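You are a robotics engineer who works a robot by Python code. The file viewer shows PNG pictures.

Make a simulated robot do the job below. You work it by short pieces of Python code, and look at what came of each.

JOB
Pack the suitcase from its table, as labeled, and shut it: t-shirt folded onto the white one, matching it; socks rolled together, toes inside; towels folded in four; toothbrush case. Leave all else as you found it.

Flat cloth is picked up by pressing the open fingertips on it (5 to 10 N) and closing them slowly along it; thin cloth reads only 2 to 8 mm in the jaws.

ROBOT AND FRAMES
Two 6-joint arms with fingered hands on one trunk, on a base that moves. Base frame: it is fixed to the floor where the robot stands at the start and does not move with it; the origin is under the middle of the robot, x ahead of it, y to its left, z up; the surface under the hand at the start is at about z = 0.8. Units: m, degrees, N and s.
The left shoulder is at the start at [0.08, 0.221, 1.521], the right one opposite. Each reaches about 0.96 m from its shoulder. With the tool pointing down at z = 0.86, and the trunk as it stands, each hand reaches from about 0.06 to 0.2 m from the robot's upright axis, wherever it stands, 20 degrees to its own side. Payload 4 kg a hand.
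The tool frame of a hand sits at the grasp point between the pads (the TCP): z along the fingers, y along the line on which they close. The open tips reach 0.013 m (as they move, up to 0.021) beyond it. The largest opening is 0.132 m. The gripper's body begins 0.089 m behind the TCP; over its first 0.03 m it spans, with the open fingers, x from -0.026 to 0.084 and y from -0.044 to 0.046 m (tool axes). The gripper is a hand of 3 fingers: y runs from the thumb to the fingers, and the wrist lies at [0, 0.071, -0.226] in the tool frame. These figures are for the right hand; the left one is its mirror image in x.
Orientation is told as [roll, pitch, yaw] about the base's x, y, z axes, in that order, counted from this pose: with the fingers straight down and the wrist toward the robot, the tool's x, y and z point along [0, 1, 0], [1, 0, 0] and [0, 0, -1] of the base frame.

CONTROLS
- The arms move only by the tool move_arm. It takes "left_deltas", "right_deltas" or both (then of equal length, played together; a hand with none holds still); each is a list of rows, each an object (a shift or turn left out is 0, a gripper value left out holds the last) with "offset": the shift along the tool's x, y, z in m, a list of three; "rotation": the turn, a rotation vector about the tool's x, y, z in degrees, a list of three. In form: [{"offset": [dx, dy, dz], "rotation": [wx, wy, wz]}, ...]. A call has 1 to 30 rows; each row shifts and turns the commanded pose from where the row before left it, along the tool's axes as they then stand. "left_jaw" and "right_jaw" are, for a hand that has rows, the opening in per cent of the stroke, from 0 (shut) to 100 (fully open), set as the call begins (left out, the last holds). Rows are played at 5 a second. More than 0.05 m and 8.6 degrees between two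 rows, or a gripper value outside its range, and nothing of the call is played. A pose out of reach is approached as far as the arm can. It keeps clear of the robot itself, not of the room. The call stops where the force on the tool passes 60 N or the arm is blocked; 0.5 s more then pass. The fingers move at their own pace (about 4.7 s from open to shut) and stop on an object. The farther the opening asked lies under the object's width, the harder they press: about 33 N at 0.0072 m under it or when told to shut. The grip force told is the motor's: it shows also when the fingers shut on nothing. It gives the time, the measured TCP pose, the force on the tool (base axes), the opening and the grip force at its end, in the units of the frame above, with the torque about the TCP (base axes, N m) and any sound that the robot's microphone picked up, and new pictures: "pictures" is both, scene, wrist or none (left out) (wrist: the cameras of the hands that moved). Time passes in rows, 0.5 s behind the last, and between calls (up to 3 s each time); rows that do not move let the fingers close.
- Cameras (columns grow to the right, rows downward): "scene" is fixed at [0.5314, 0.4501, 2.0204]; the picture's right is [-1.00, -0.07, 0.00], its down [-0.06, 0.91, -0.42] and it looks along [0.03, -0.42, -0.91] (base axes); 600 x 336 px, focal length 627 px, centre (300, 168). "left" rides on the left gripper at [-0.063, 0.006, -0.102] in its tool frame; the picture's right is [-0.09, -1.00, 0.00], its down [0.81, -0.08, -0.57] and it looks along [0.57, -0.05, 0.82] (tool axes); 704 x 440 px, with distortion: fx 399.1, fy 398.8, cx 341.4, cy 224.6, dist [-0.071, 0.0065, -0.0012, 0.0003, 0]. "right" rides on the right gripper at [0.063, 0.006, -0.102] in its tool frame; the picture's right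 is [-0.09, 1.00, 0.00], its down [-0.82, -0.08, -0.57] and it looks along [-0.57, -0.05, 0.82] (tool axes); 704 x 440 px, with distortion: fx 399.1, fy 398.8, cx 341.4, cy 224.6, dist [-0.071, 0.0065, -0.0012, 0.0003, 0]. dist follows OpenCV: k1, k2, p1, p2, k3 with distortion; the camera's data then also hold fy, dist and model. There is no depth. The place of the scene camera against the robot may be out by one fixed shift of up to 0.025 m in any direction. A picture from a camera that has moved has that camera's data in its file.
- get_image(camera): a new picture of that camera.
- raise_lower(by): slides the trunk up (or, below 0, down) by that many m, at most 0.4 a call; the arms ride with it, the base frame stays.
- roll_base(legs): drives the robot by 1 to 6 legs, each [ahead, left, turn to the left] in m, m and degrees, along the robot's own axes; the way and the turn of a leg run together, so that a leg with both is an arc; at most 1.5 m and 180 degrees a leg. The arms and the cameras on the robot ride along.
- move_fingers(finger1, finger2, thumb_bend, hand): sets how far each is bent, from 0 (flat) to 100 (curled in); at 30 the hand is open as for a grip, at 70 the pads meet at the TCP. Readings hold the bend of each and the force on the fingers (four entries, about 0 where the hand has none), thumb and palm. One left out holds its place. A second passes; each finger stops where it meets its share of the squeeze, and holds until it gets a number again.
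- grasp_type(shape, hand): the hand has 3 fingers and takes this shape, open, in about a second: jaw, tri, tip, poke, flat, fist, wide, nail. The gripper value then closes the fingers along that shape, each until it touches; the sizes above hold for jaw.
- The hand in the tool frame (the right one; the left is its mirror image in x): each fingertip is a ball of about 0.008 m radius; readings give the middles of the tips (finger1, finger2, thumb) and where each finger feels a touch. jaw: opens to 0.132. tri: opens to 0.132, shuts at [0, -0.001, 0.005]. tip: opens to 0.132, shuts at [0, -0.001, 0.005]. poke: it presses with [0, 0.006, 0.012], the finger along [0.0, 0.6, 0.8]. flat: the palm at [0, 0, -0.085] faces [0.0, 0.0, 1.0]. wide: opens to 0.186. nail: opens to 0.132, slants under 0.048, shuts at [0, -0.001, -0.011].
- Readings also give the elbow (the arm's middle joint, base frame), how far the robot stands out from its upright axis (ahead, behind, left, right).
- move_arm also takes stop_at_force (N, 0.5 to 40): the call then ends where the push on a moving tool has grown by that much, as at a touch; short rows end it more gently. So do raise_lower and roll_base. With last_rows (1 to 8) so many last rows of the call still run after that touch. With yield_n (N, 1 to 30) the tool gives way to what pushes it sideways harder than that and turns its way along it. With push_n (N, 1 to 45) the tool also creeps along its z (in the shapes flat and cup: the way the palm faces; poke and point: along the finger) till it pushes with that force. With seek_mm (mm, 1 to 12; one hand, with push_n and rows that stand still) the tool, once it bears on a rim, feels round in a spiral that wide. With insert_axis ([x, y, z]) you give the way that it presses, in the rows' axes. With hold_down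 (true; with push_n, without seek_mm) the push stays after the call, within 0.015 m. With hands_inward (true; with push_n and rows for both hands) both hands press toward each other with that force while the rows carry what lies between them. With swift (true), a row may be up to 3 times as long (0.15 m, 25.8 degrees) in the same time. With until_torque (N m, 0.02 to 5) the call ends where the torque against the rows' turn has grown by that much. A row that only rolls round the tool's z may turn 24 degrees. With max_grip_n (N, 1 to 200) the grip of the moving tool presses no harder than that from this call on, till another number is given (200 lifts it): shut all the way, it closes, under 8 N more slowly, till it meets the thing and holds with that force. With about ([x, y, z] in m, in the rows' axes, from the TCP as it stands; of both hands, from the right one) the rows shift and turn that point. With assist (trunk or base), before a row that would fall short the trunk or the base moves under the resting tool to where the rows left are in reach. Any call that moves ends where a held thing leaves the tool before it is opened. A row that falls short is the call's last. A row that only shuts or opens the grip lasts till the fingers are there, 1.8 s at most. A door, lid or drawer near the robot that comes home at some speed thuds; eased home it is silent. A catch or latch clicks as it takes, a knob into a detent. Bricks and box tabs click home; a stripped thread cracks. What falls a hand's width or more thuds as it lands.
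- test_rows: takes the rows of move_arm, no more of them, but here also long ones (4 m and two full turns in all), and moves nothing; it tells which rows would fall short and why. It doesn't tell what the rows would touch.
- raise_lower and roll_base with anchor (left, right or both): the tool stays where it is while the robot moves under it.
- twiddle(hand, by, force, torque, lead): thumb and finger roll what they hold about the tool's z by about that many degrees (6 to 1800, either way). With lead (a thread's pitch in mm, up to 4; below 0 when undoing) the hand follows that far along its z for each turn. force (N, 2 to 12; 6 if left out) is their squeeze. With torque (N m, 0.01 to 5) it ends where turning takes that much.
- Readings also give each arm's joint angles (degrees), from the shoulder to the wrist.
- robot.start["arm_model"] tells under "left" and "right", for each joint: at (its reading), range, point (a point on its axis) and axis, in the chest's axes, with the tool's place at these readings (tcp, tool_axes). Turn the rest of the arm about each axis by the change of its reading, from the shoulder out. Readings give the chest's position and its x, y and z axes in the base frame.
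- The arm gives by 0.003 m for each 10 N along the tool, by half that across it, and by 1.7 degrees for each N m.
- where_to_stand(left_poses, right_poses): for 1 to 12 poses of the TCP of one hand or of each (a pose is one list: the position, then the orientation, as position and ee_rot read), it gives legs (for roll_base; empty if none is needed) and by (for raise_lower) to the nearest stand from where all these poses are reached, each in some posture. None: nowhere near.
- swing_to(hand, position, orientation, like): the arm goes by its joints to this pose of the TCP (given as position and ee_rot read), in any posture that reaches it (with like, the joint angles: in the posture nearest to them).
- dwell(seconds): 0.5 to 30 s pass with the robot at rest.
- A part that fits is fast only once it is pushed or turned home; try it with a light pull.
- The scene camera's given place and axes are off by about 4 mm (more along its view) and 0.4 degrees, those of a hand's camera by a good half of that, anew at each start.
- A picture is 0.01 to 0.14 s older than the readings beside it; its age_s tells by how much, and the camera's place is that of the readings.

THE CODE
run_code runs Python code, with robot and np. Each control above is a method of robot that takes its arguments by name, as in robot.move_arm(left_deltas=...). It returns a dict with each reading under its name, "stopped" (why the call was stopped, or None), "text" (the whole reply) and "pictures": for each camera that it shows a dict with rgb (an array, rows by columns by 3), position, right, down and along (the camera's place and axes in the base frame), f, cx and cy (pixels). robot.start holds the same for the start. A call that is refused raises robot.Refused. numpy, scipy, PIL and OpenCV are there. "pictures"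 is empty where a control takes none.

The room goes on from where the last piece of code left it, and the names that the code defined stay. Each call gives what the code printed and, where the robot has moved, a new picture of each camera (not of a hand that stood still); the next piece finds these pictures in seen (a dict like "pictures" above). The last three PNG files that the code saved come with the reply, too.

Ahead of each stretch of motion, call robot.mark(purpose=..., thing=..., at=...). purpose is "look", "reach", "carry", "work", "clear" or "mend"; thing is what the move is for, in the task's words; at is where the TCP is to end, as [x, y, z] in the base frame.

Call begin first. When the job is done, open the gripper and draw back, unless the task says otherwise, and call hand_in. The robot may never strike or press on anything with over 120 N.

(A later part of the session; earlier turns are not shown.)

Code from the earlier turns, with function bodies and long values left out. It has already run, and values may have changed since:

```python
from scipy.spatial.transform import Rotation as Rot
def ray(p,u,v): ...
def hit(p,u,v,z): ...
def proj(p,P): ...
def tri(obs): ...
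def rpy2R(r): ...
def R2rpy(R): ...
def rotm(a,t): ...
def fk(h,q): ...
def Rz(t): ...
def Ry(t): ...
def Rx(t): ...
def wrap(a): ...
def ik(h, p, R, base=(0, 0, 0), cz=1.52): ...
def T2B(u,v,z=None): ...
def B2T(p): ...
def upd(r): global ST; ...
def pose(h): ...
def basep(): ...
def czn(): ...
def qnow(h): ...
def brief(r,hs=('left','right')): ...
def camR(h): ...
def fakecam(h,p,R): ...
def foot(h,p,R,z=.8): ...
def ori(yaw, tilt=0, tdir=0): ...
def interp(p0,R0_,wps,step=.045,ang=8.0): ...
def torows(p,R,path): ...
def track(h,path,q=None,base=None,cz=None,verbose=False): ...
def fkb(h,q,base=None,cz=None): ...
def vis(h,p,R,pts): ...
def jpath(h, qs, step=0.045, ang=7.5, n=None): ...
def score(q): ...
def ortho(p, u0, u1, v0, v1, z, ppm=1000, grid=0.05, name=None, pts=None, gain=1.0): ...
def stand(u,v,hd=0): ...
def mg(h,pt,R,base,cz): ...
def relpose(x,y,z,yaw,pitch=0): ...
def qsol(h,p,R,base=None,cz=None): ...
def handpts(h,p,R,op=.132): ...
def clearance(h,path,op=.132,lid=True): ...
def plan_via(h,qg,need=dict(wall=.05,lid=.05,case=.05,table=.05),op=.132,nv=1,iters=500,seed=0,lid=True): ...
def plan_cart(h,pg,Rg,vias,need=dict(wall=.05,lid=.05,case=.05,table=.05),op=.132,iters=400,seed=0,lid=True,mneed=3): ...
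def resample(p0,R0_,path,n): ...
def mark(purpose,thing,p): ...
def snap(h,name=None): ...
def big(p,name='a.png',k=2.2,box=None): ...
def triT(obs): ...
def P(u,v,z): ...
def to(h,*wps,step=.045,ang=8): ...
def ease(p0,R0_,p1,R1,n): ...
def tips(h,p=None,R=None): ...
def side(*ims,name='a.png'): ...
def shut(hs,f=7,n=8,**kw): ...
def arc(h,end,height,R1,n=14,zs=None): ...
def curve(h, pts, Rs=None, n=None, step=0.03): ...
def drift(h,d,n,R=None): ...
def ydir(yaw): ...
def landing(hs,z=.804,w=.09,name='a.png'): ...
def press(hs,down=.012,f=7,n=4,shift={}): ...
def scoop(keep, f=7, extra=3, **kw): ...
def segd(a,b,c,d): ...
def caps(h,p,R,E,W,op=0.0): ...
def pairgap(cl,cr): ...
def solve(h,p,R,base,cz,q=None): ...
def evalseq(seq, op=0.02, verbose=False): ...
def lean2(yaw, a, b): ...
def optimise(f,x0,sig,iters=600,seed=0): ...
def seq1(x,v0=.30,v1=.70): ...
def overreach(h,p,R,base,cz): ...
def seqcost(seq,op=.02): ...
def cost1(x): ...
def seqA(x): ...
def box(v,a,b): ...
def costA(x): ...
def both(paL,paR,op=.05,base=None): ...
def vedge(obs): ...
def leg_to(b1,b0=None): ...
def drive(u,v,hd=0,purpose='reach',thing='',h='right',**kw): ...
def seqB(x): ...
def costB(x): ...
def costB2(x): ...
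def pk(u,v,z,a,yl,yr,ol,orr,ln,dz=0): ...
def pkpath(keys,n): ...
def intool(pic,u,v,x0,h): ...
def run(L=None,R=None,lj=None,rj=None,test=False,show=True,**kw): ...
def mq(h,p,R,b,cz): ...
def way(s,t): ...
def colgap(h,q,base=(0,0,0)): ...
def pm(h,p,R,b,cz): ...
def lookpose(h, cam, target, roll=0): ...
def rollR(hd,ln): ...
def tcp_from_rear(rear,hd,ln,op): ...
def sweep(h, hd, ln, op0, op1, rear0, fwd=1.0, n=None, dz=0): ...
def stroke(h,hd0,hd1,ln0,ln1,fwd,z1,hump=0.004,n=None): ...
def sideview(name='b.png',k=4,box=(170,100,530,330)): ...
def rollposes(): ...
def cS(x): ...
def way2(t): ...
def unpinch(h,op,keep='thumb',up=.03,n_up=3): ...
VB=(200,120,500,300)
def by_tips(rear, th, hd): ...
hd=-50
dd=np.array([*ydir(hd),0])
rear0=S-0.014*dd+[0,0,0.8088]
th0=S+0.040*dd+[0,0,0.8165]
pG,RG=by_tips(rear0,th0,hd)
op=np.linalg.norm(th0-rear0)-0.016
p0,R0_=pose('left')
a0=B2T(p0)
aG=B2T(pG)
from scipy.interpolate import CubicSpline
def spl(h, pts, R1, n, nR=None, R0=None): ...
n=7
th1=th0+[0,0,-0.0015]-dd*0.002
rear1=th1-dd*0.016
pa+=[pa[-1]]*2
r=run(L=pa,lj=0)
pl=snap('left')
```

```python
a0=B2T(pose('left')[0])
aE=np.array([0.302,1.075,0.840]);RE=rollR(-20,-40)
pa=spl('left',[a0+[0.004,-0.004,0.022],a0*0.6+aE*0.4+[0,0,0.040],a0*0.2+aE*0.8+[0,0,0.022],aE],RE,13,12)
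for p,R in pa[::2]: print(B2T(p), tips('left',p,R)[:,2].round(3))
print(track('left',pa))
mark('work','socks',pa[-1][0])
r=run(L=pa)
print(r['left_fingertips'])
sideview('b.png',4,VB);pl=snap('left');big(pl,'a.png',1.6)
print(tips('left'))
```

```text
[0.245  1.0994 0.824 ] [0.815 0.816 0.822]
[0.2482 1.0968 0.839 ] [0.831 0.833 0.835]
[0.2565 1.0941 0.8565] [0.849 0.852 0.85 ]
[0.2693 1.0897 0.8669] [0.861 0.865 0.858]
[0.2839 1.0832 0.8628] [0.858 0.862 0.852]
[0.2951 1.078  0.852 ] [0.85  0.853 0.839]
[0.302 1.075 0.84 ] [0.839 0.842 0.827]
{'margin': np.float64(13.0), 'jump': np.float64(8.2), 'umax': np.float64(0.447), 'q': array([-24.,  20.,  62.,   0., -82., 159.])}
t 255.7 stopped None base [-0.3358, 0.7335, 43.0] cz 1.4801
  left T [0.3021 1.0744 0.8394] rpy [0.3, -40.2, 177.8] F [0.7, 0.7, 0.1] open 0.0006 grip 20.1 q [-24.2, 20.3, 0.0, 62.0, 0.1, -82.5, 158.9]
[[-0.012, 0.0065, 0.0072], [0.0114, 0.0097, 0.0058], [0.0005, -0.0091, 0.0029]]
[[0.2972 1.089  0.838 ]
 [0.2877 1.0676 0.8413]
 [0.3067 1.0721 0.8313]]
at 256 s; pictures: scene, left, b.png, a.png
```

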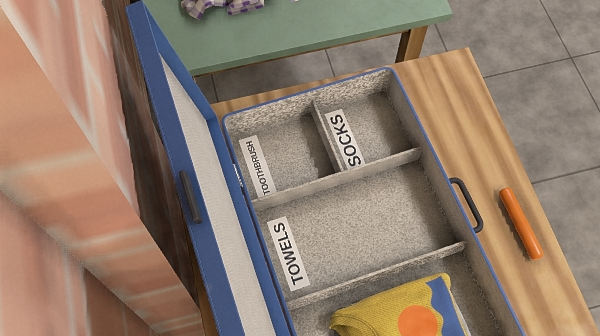

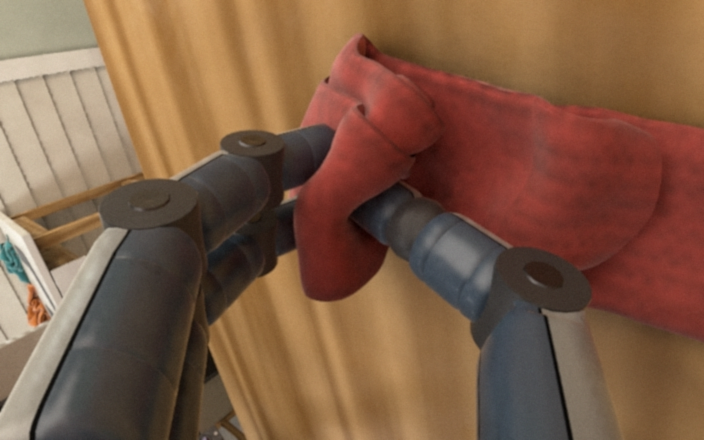

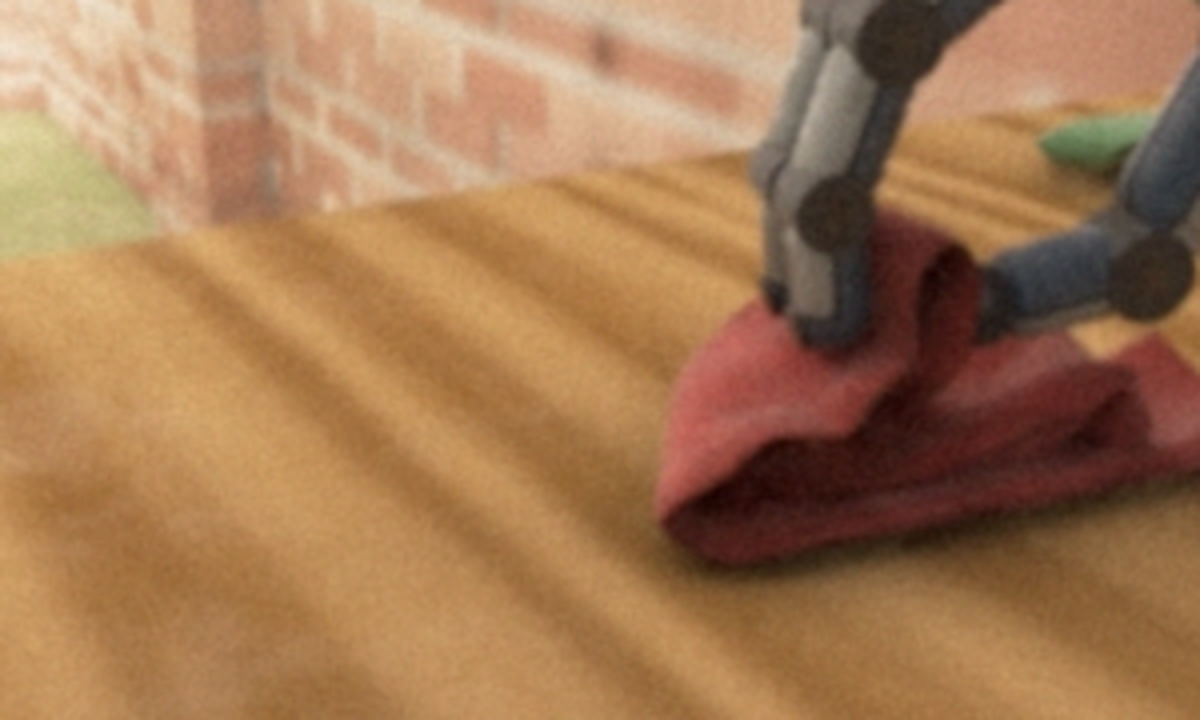

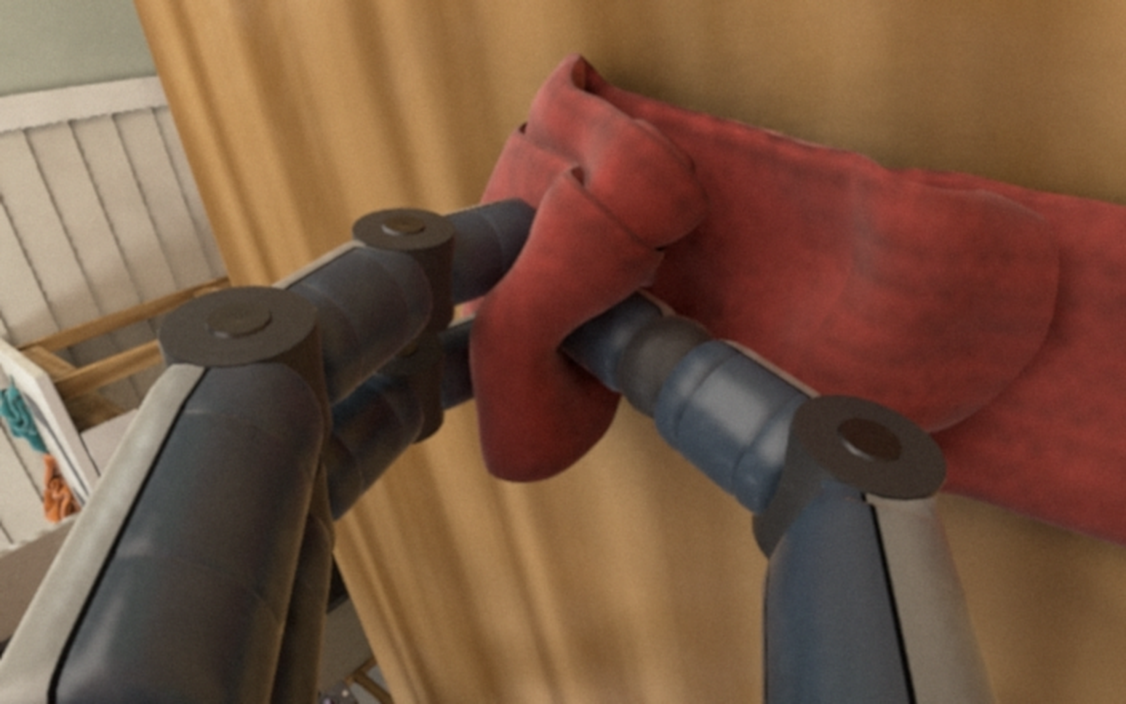

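```python
pr=snap('right');print(B2T(hit(pr,365,248.75,0.81)))
hd=-15;dd=np.array([*ydir(hd),0])
a0=B2T(pose('left')[0])
pa=spl('left',[a0+dd*0.012+[0,0,-0.004]],rollR(hd,-40),2)
mark('work','socks',pa[-1][0])
r=run(L=pa)
tp=tips('left');rear0=(tp[0]+tp[1])/2;th0=rear0+(dd*np.cos(np.radians(40))+[0,0,-np.sin(np.radians(40))])*0.017
rear1=rear0+dd*0.006+[0,0,-0.004];th1=rear1+dd*0.046+[0,0,0.002]
n=7;pa=[]
for i in range(1,n+1):
    t=i/n;ln=-40+42*t;w=0.017+0.030*min(1,i/6)
    re=rear0+(rear1-rear0)*t;th=re+(dd*np.cos(np.radians(ln))+[0,0,np.sin(np.radians(ln))])*w
    pa.append(by_tips(re,th,hd));print(re.round(4),th.round(4))
print(track('left',pa))
mark('clear','socks',pa[-1][0])
r=run(L=pa,lj=0.031/0.132*100)
sideview('b.png',4,(230,120,530,300));pl=snap('left');big(pl,'a.png',1.6)
print(tips('left'))
```

```text
[0.2433 1.0598 0.81  ]
t 256.8 stopped None base [-0.3358, 0.7335, 43.0] cz 1.4801
  left T [0.3141 1.071  0.8354] rpy [-0.3, -39.8, -176.6] F [-0.2, 0.7, 0.3] open 0.0006 grip 20.1 q [-23.8, 23.0, 0.0, 57.3, -0.1, -80.0, 163.8]
[0.305  1.0737 0.835 ] [0.3226 1.069  0.8227]
[0.3058 1.0735 0.8344] [0.3288 1.0673 0.8218]
[0.3066 1.0733 0.8339] [0.3353 1.0656 0.8219]
[0.3075 1.0731 0.8333] [0.3418 1.0639 0.8231]
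[0.3083 1.0728 0.8327] [0.3483 1.0621 0.8254]
[0.3091 1.0726 0.8322] [0.3544 1.0605 0.8289]
[0.31   1.0724 0.8316] [0.3553 1.0602 0.8332]
{'margin': np.float64(9.4), 'jump': np.float64(6.9), 'umax': np.float64(0.442), 'q': array([-17.,  -1.,  90.,  20., -51., 150.])}
t 259.0 stopped None base [-0.3358, 0.7335, 43.0] cz 1.4801
  left T [0.3318 1.0674 0.8372] rpy [0.0, 2.0, -176.9] F [-1.5, 0.5, -0.2] open 0.0214 grip 1.7 q [-17.0, -1.2, 0.0, 90.2, 19.7, -51.0, 149.7]
[[0.3192 1.0834 0.8318]
 [0.3135 1.0598 0.8325]
 [0.3498 1.0628 0.835 ]]
at 259 s; pictures: scene, left, b.png, a.png
```

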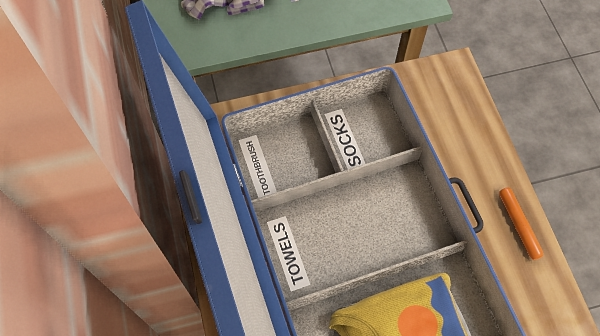

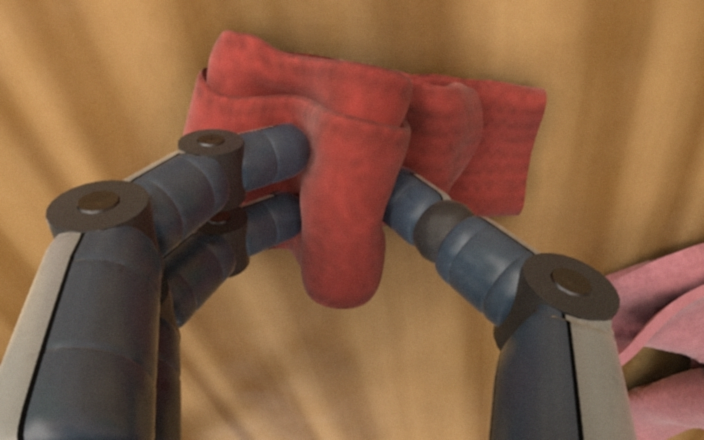

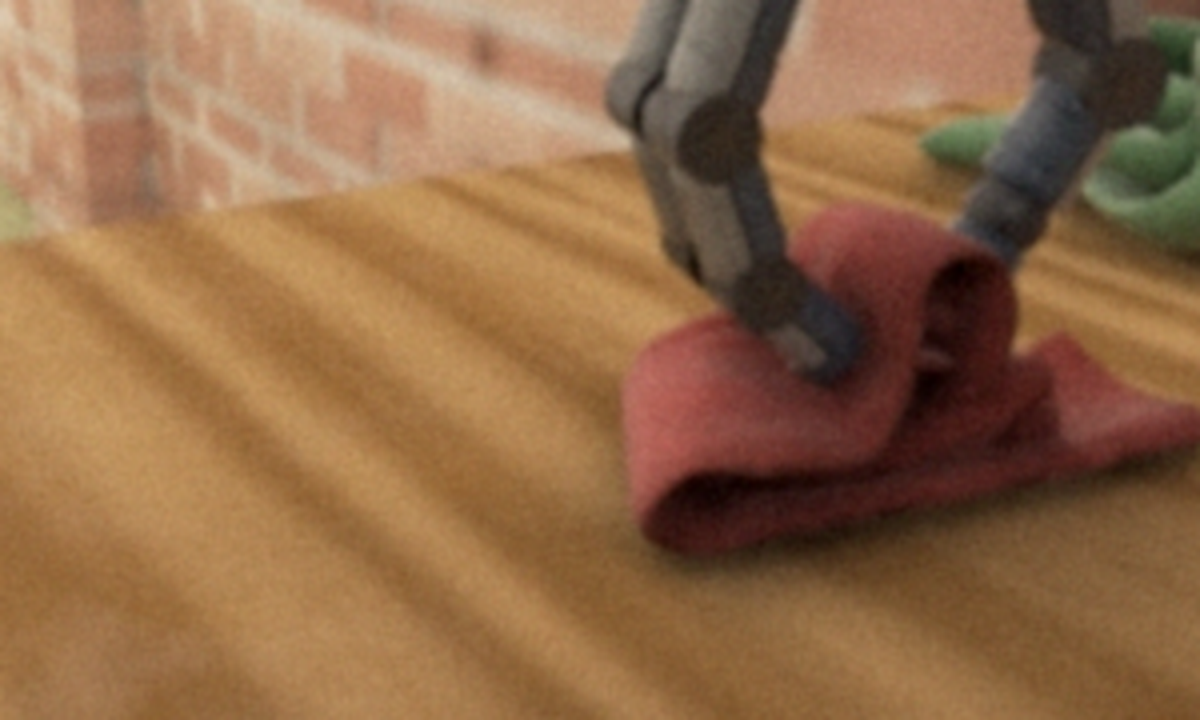

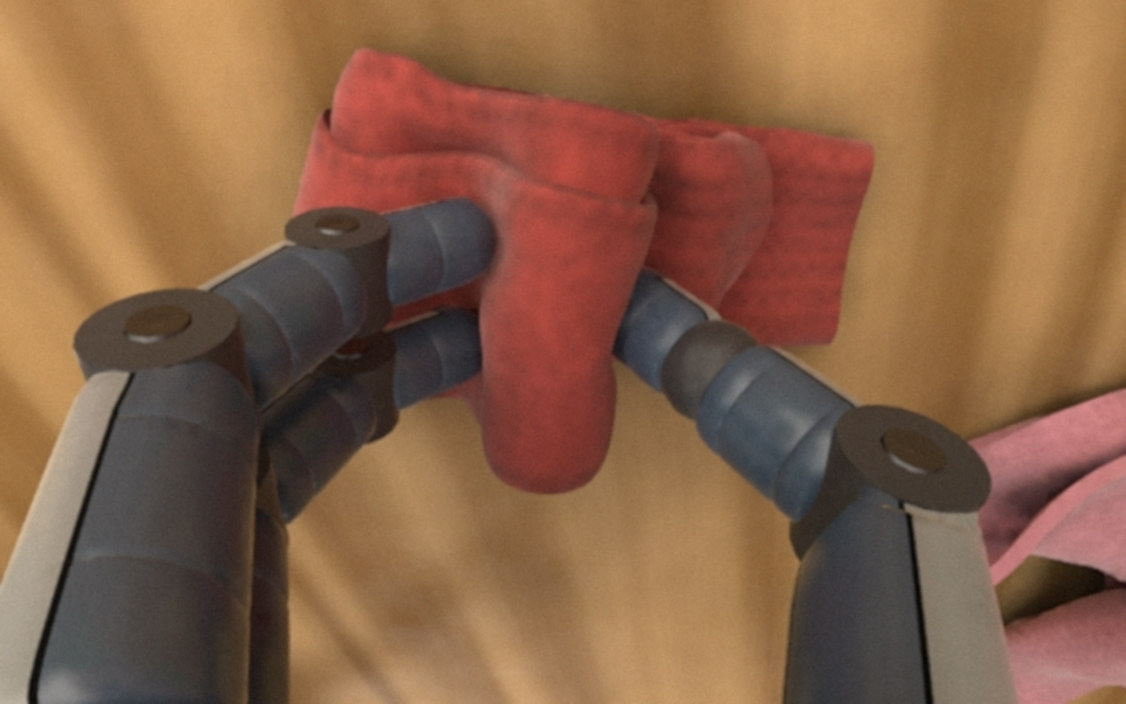

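```python
print(r['text'])
pr=snap('right');pl=snap('left')
a=ortho(pl,0.20,0.43,0.99,1.16,0.822,ppm=3800,grid=0.02)
b=ortho(pr,0.20,0.43,0.99,1.16,0.806,ppm=3800,grid=0.02)
side(a,b,name='a.png')
sideview('b.png',9,(370,160,530,275))
```

```text
time_s: 259.0
left_position: [-0.0182, 1.1176, 0.8372]
left_ee_rot: [0.0, 2.0, -176.9]
left_force: [-1.5, 0.5, -0.2]
left_wrist_torque: [-0.12, -0.24, -0.04]
left_opening: 0.0214
left_grip_force: 1.7
left_shape: jaw
left_bend: [65.0, 65.0, 64.0]
left_finger forces: [0.0, 0.0, 0.0, 0.1, 0.1, 0.0]
left_fingertips: [[-0.0122, 0.0165, 0.0048], [0.0121, 0.0158, 0.0042], [-0.0003, -0.0185, 0.0028]]
left_joint angles: [-17.0, -1.2, 0.0, 90.2, 19.7, -51.0, 149.7]
left_elbow: [-0.404, 0.962, 1.105]
right_position: [-0.1458, 0.9381, 0.9053]
right_ee_rot: [100.7, -5.5, -11.7]
right_force: [0.0, -1.7, -1.4]
right_wrist_torque: [0.25, 0.13, 0.04]
right_opening: 0.1318
right_grip_force: 0.0
right_shape: jaw
right_bend: [30.0, 30.0, 29.0]
right_finger forces: [0.1, 0.1, 0.0, 0.1, 0.0, 0.0]
right_fingertips: [[0.0121, 0.0735, 0.0056], [-0.0125, 0.0743, 0.0054], [-0.0002, -0.0751, 0.0047]]
right_joint angles: [-39.9, -28.3, 0.0, 75.2, 135.9, -57.8, -70.5]
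right_elbow: [-0.146, 0.484, 1.132]
left joints allow a turn about the tool's z of: [120.0, -10.0]
trunk travel left (down, up): [-0.733, 0.107]
robot x, y, heading: [-0.3358, 0.7335, 43.0]
stands out: [0.55, 0.29, 0.31, 0.4]
chest position: [-0.3365, 0.7339, 1.4801]
chest axes: [[0.7289, 0.6846, -0.0009], [-0.6846, 0.7289, 0.0003], [0.0008, 0.0004, 1.0]]
at 259 s; pictures: a.png, b.png
```

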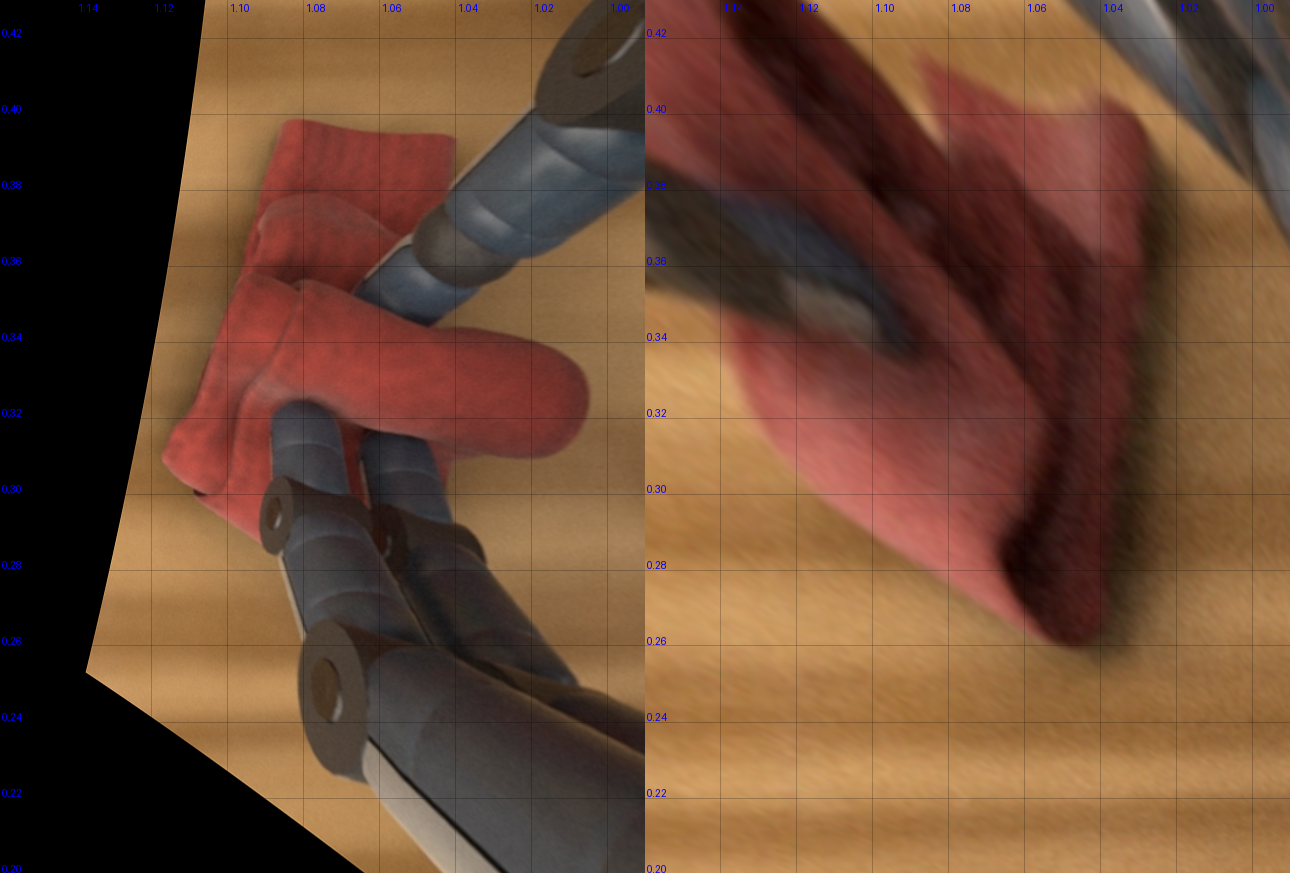

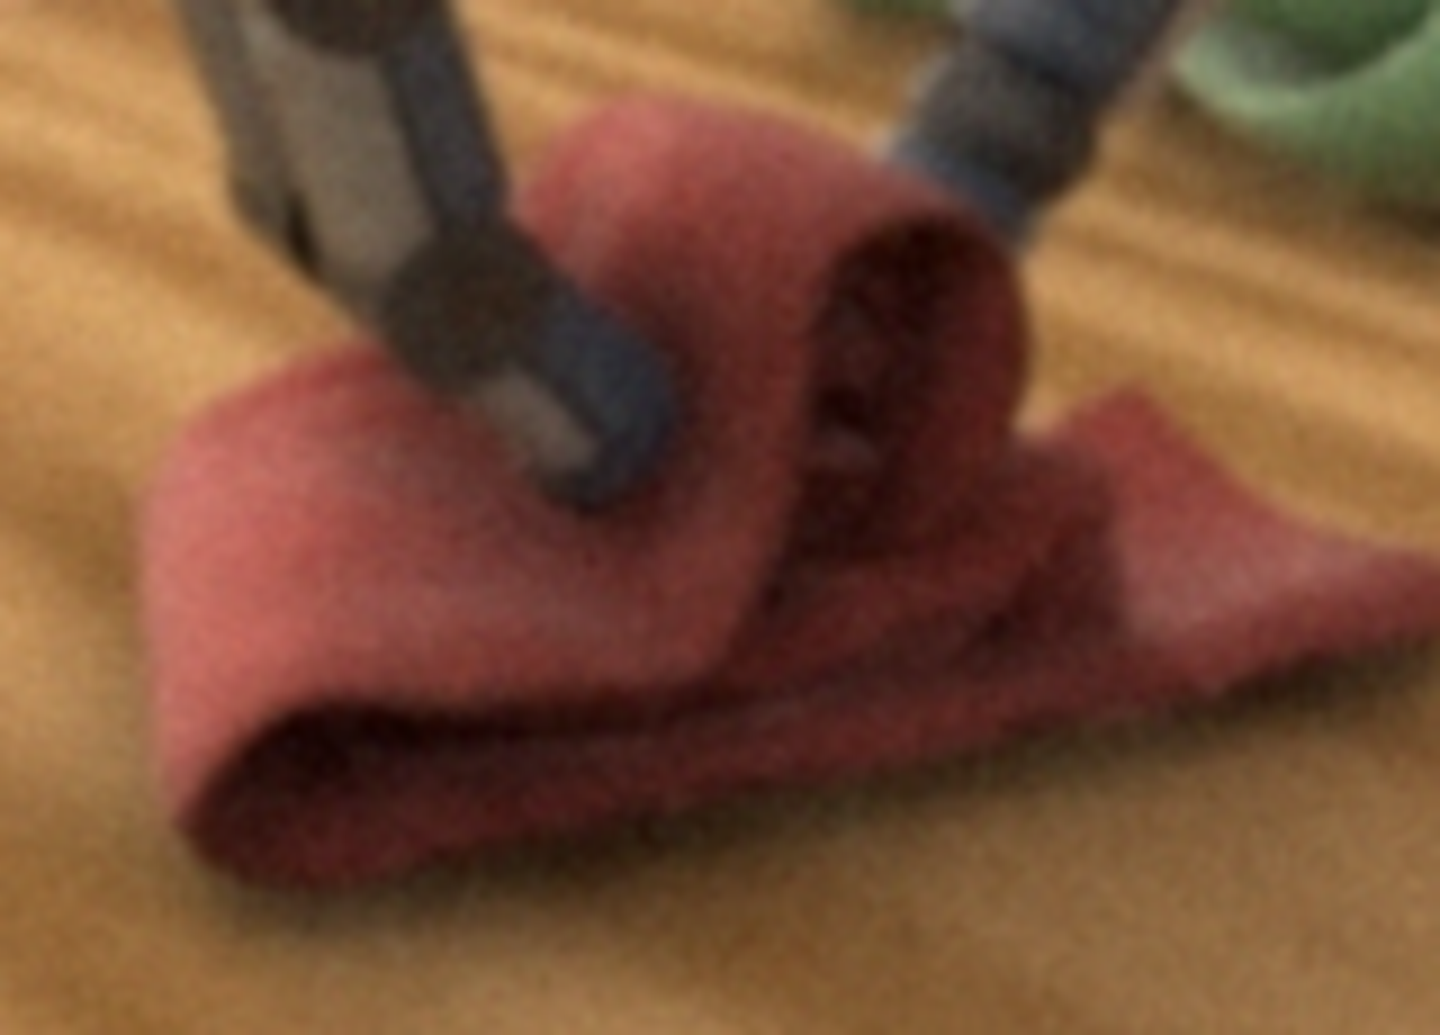

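```python
tp=tips('left');mid0=((tp[0]+tp[1])/2+tp[2])/2;print(mid0)
def about_mid(mid,hd,ln):
    R=rollR(hd,ln);return T2B(*mid)-R@np.array([0,0,.005]),R
mid1=mid0-np.array([*ydir(-12),0])*0.020;mid1[2]=0.838
pa=[pose('left')]*2
for i in range(1,9):
    t=i/8;m=mid0+(mid1-mid0)*t**1.5;m[2]=mid0[2]+(mid1[2]-mid0[2])*min(1,2*t);pa.append(about_mid(m,-15-5*t,2-43*min(1,t*8/6)))
print(track('left',pa))
mark('work','socks',pa[-1][0])
r=run(L=pa,lj=0)
print(r['left_fingertips'])
sideview('b.png',7,(340,150,530,280));pl=snap('left');big(pl,'a.png',1.6)
print(tips('left'))
```

```text
[0.3331 1.0672 0.8336]
{'margin': np.float64(11.1), 'jump': np.float64(9.9), 'umax': np.float64(0.473), 'q': array([-24.,  24.,  57.,  -0., -82., 160.])}
t 262.1 stopped None base [-0.3358, 0.7335, 43.0] cz 1.4801
  left T [0.3172 1.0694 0.8416] rpy [0.3, -41.1, 178.2] F [1.1, -0.2, -0.6] open 0.0143 grip 20.1 q [-24.8, 23.9, 0.0, 56.7, -0.2, -81.5, 160.0]
[[-0.0113, 0.0102, 0.0036], [0.012, 0.0106, 0.0039], [0.0004, -0.0074, -0.001]]
[[0.3116 1.0835 0.8455]
 [0.3032 1.0617 0.8457]
 [0.3229 1.0669 0.8375]]
at 262 s; pictures: scene, left, b.png, a.png
```

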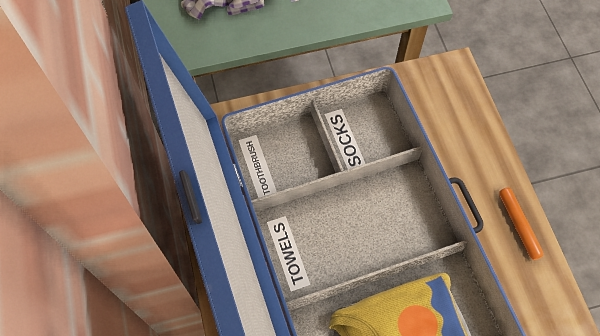

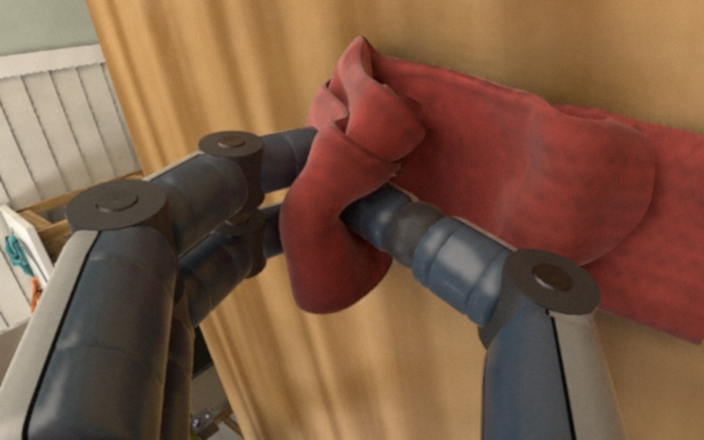

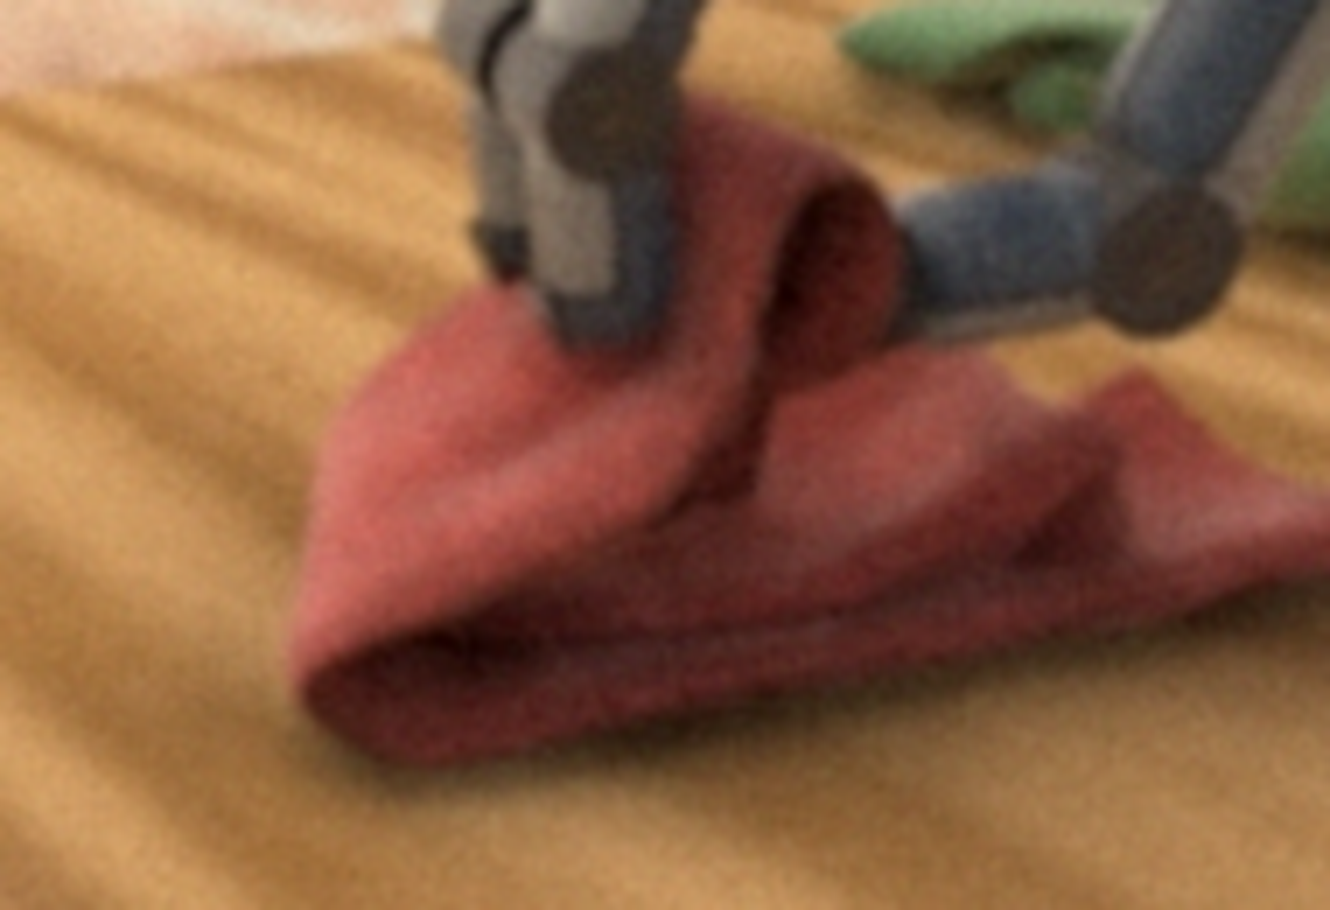

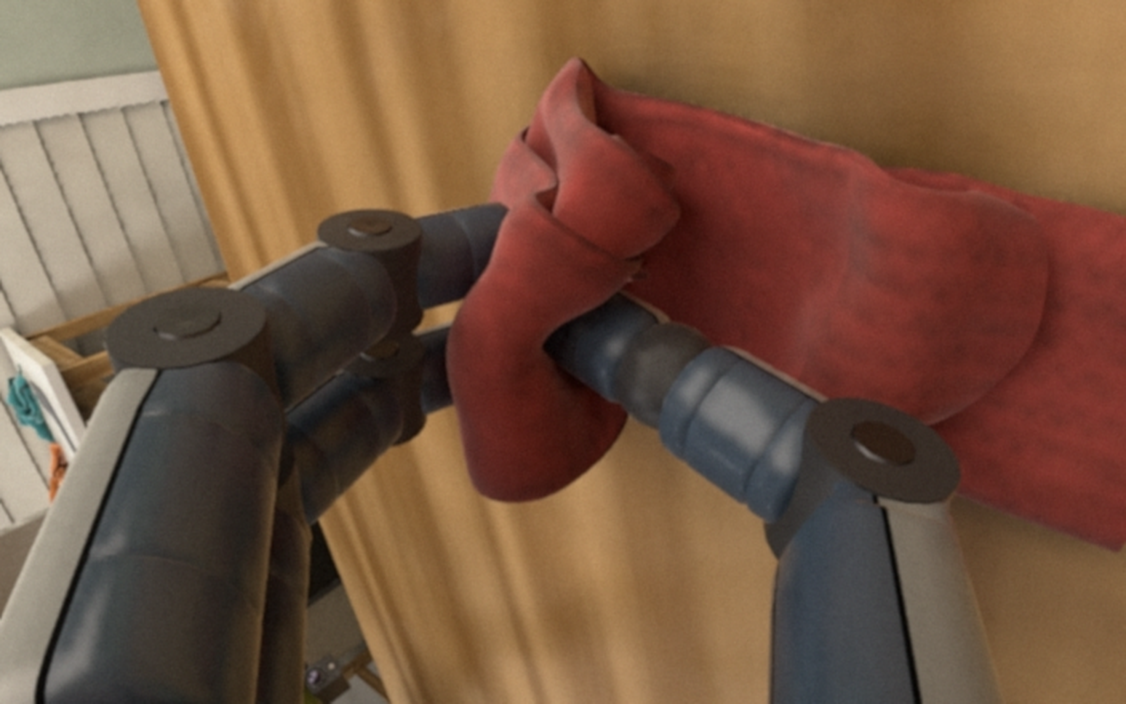

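```python
hd=-20;dd=np.array([*ydir(hd),0])
a0=B2T(pose('left')[0])
pa=spl('left',[a0-dd*0.006+[0,0,-0.011]],rollR(hd,-41),3)
mark('work','socks',pa[-1][0]);r=run(L=pa)
th0=tips('left')[2].copy();print(th0)
pa=[];R=rollR(hd,-41)
for i in range(1,10):
    w=0.018+0.036*min(1,i/7);f=max(0,i-4)/5
    th=th0+dd*0.030*f+[0,0,0.010*f**2];ln=-41+8*f
    re=th-(dd*np.cos(np.radians(ln))+[0,0,np.sin(np.radians(ln))])*w
    pa.append(by_tips(re,th,hd));print(re.round(4),th.round(4))
print(track('left',pa))
mark('clear','socks',pa[-1][0])
r=run(L=pa,lj=0.045/0.132*100)
sideview('b.png',7,(340,150,530,280));pl=snap('left');big(pl,'a.png',1.6)
print(tips('left'))
```

```text
t 263.4 stopped None base [-0.3358, 0.7335, 43.0] cz 1.4801
  left T [0.3114 1.0716 0.8306] rpy [0.3, -41.0, 178.2] F [0.4, 0.4, 0.7] open 0.0143 grip 20.3 q [-24.6, 23.3, 0.0, 55.6, -0.2, -79.9, 159.8]
[0.3171 1.0691 0.8265]
[0.3007 1.075  0.8417] [0.3171 1.0691 0.8265]
[0.297  1.0764 0.8451] [0.3171 1.0691 0.8265]
[0.2934 1.0777 0.8484] [0.3171 1.0691 0.8265]
[0.2897 1.079  0.8518] [0.3171 1.0691 0.8265]
[0.291  1.0786 0.8546] [0.3227 1.067  0.8269]
[0.2921 1.0782 0.858 ] [0.3284 1.0649 0.8281]
[0.2931 1.0778 0.862 ] [0.334  1.0629 0.8301]
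[0.2979 1.076  0.8636] [0.3396 1.0608 0.8329]
[0.3027 1.0743 0.8659] [0.3453 1.0588 0.8365]
{'margin': np.float64(12.3), 'jump': np.float64(1.9), 'umax': np.float64(0.461), 'q': array([-24.,  19.,  68.,   3., -81., 159.])}
t 265.8 stopped None base [-0.3358, 0.7335, 43.0] cz 1.4801
  left T [0.326  1.0656 0.8552] rpy [-0.2, -33.3, 178.0] F [-0.4, -0.9, -0.5] open 0.0453 grip 0.1 q [-24.3, 19.0, 0.0, 68.2, 2.3, -80.8, 158.7]
[[0.3034 1.0868 0.8687]
 [0.2957 1.0634 0.8667]
 [0.3494 1.0571 0.8343]]
at 266 s; pictures: scene, left, b.png, a.png
```

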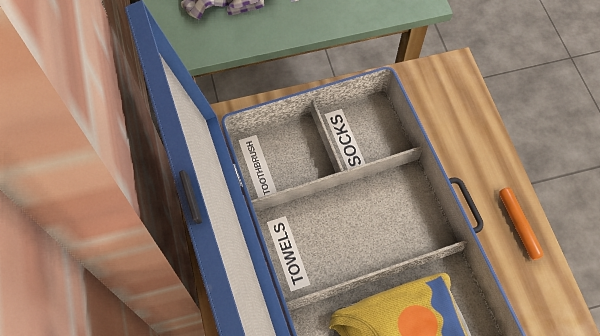

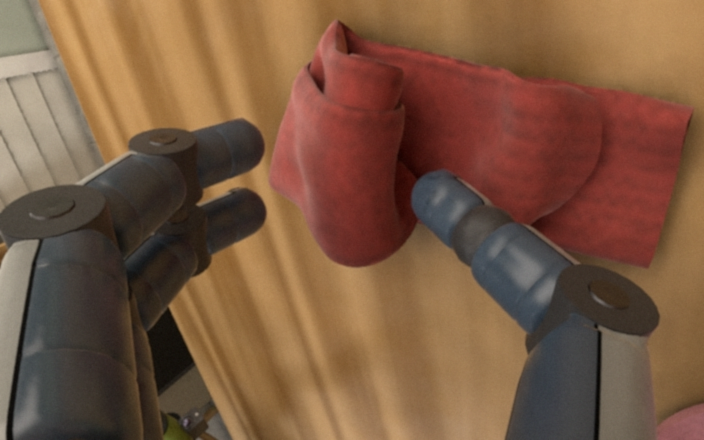

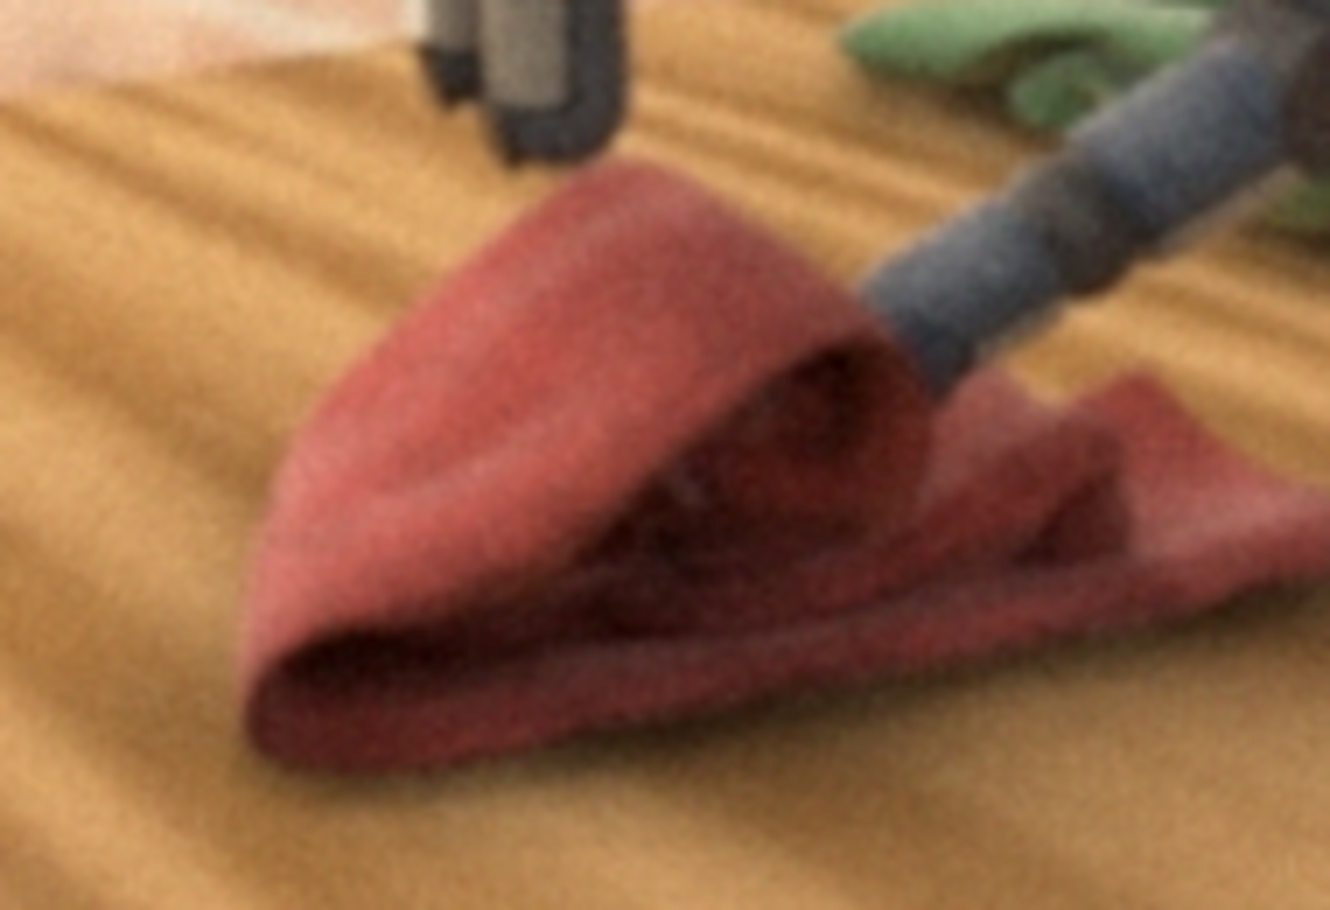

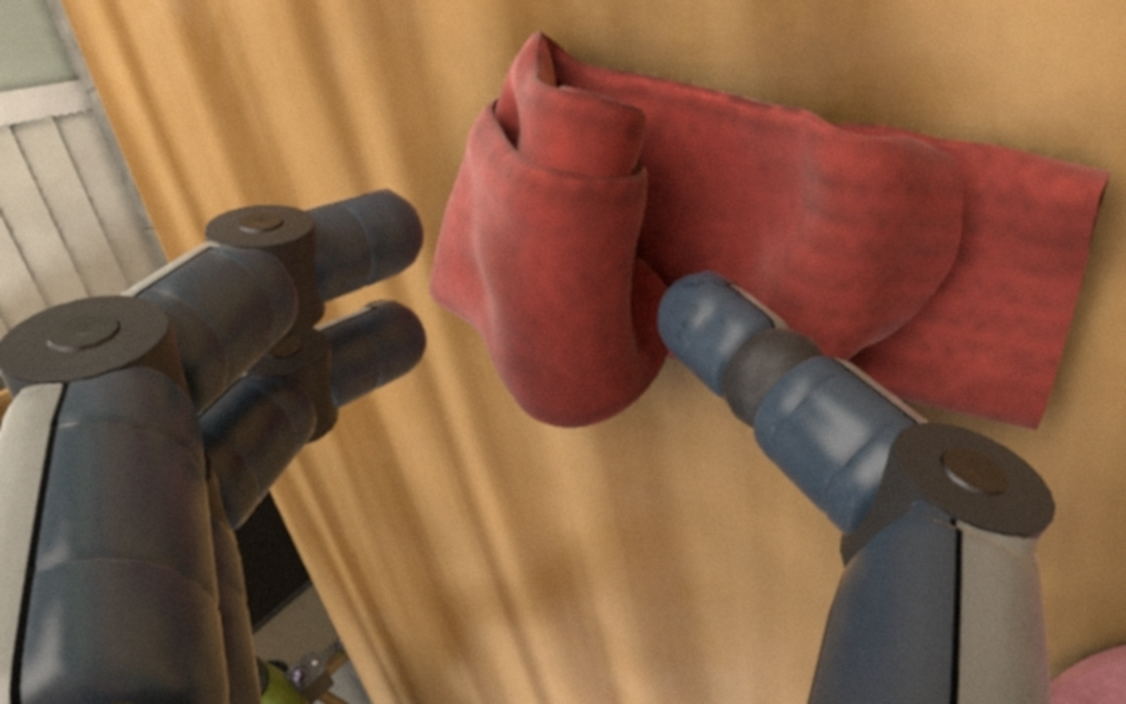

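```python
pr=snap('right');pl=snap('left')
print('near crease',triT([(pl,271,182),(pr,375.5,252)]),B2T(hit(pl,271,182,0.808)),B2T(hit(pr,375,252,0.808)))
print('B far crease',B2T(hit(pl,309,64,0.82)),'A far',B2T(hit(pl,337,21,0.812)))
print('core near top',triT([(pl,356,267),(pr,340+850/7,150+335/7)]))
print('core far top B',triT([(pl,365,108),(pr,340+635/7,150+160/7)]))
print('cuff',B2T(hit(pl,691,107,0.806)),B2T(hit(pl,649,266,0.806)))
a=ortho(pl,0.22,0.45,0.99,1.16,0.812,ppm=3800,grid=0.02)
a.save('a.png')
```

```text
near crease (array([0.2482, 1.0531, 0.8091]), [0.0001, 0.0001]) [0.2469 1.0527 0.808 ] [0.2491 1.0549 0.808 ]
B far crease [0.2974 1.1045 0.82  ] A far [0.3079 1.1168 0.812 ]
core near top (array([0.3161, 1.0367, 0.8447]), [0.0027, 0.0027])
core far top B (array([0.3325, 1.092 , 0.8462]), [0.0022, 0.0022])
cuff [0.4119 1.0758 0.806 ] [0.4065 1.0248 0.806 ]
at 266 s; pictures: a.png
```

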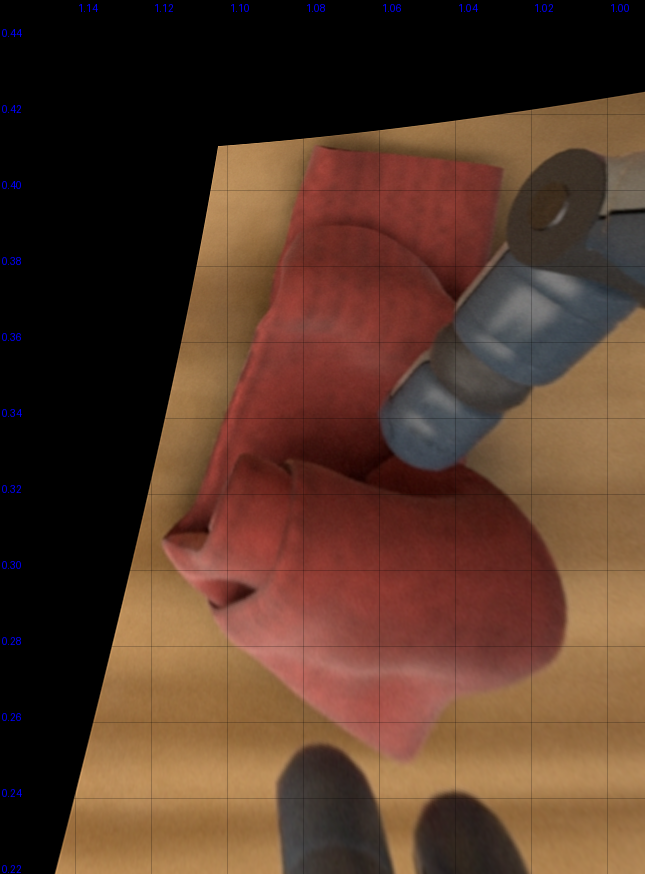

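```python
hd=-38;dd=np.array([*ydir(hd),0]);S=np.array([0.271,1.078,0])
rear0=S-0.014*dd+[0,0,0.8088];th0=S+0.026*dd+[0,0,0.8165]
pG,RG=by_tips(rear0,th0,hd);op=np.linalg.norm(th0-rear0)-0.016
a0=B2T(pose('left')[0]);aG=B2T(pG)
pa=spl('left',[a0+[-0.004,0.001,0.020],a0*0.4+aG*0.6+[0,0,0.042],aG+[-0.002,0.001,0.026],aG],RG,11,7)
for p,R in pa: print(B2T(p), tips('left',p,R)[2].round(3))
print(op,track('left',pa))
mark('reach','socks',pG)
r=run(L=pa,lj=op/0.132*100)
sideview('b.png',7,(320,150,510,280));pl=snap('left');big(pl,'a.png',1.6)
print(tips('left'))
```

```text
[0.326  1.0658 0.865 ] [0.351 1.055 0.847]
[0.3238 1.0663 0.873 ] [0.35  1.054 0.858]
[0.3174 1.0674 0.8777] [0.344 1.053 0.866]
[0.3073 1.069  0.8784] [0.334 1.053 0.87 ]
[0.2963 1.071  0.8751] [0.323 1.053 0.87 ]
[0.2864 1.0729 0.8678] [0.313 1.054 0.867]
[0.2788 1.0746 0.858 ] [0.304 1.055 0.86 ]
[0.2739 1.0757 0.8471] [0.3   1.056 0.849]
[0.2722 1.076  0.8366] [0.298 1.056 0.839]
[0.2729 1.0756 0.8269] [0.299 1.056 0.829]
[0.275  1.0749 0.8176] [0.301 1.055 0.82 ]
0.024734383510739394 {'margin': np.float64(17.3), 'jump': np.float64(10.9), 'umax': np.float64(0.424), 'q': array([ -5.,  -9.,  92.,  49., -61., 106.])}
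t 268.4 stopped None base [-0.3358, 0.7335, 43.0] cz 1.4801
  left T [0.2754 1.0752 0.818 ] rpy [-0.4, 11.2, 160.3] F [-1.4, 0.6, 1.0] open 0.0251 grip 0.0 q [-5.2, -8.7, 0.0, 92.0, 48.8, -60.5, 105.8]
[[0.2676 1.0963 0.8096]
 [0.2536 1.0773 0.809 ]
 [0.2928 1.0622 0.8176]]
at 269 s; pictures: scene, left, b.png, a.png
```

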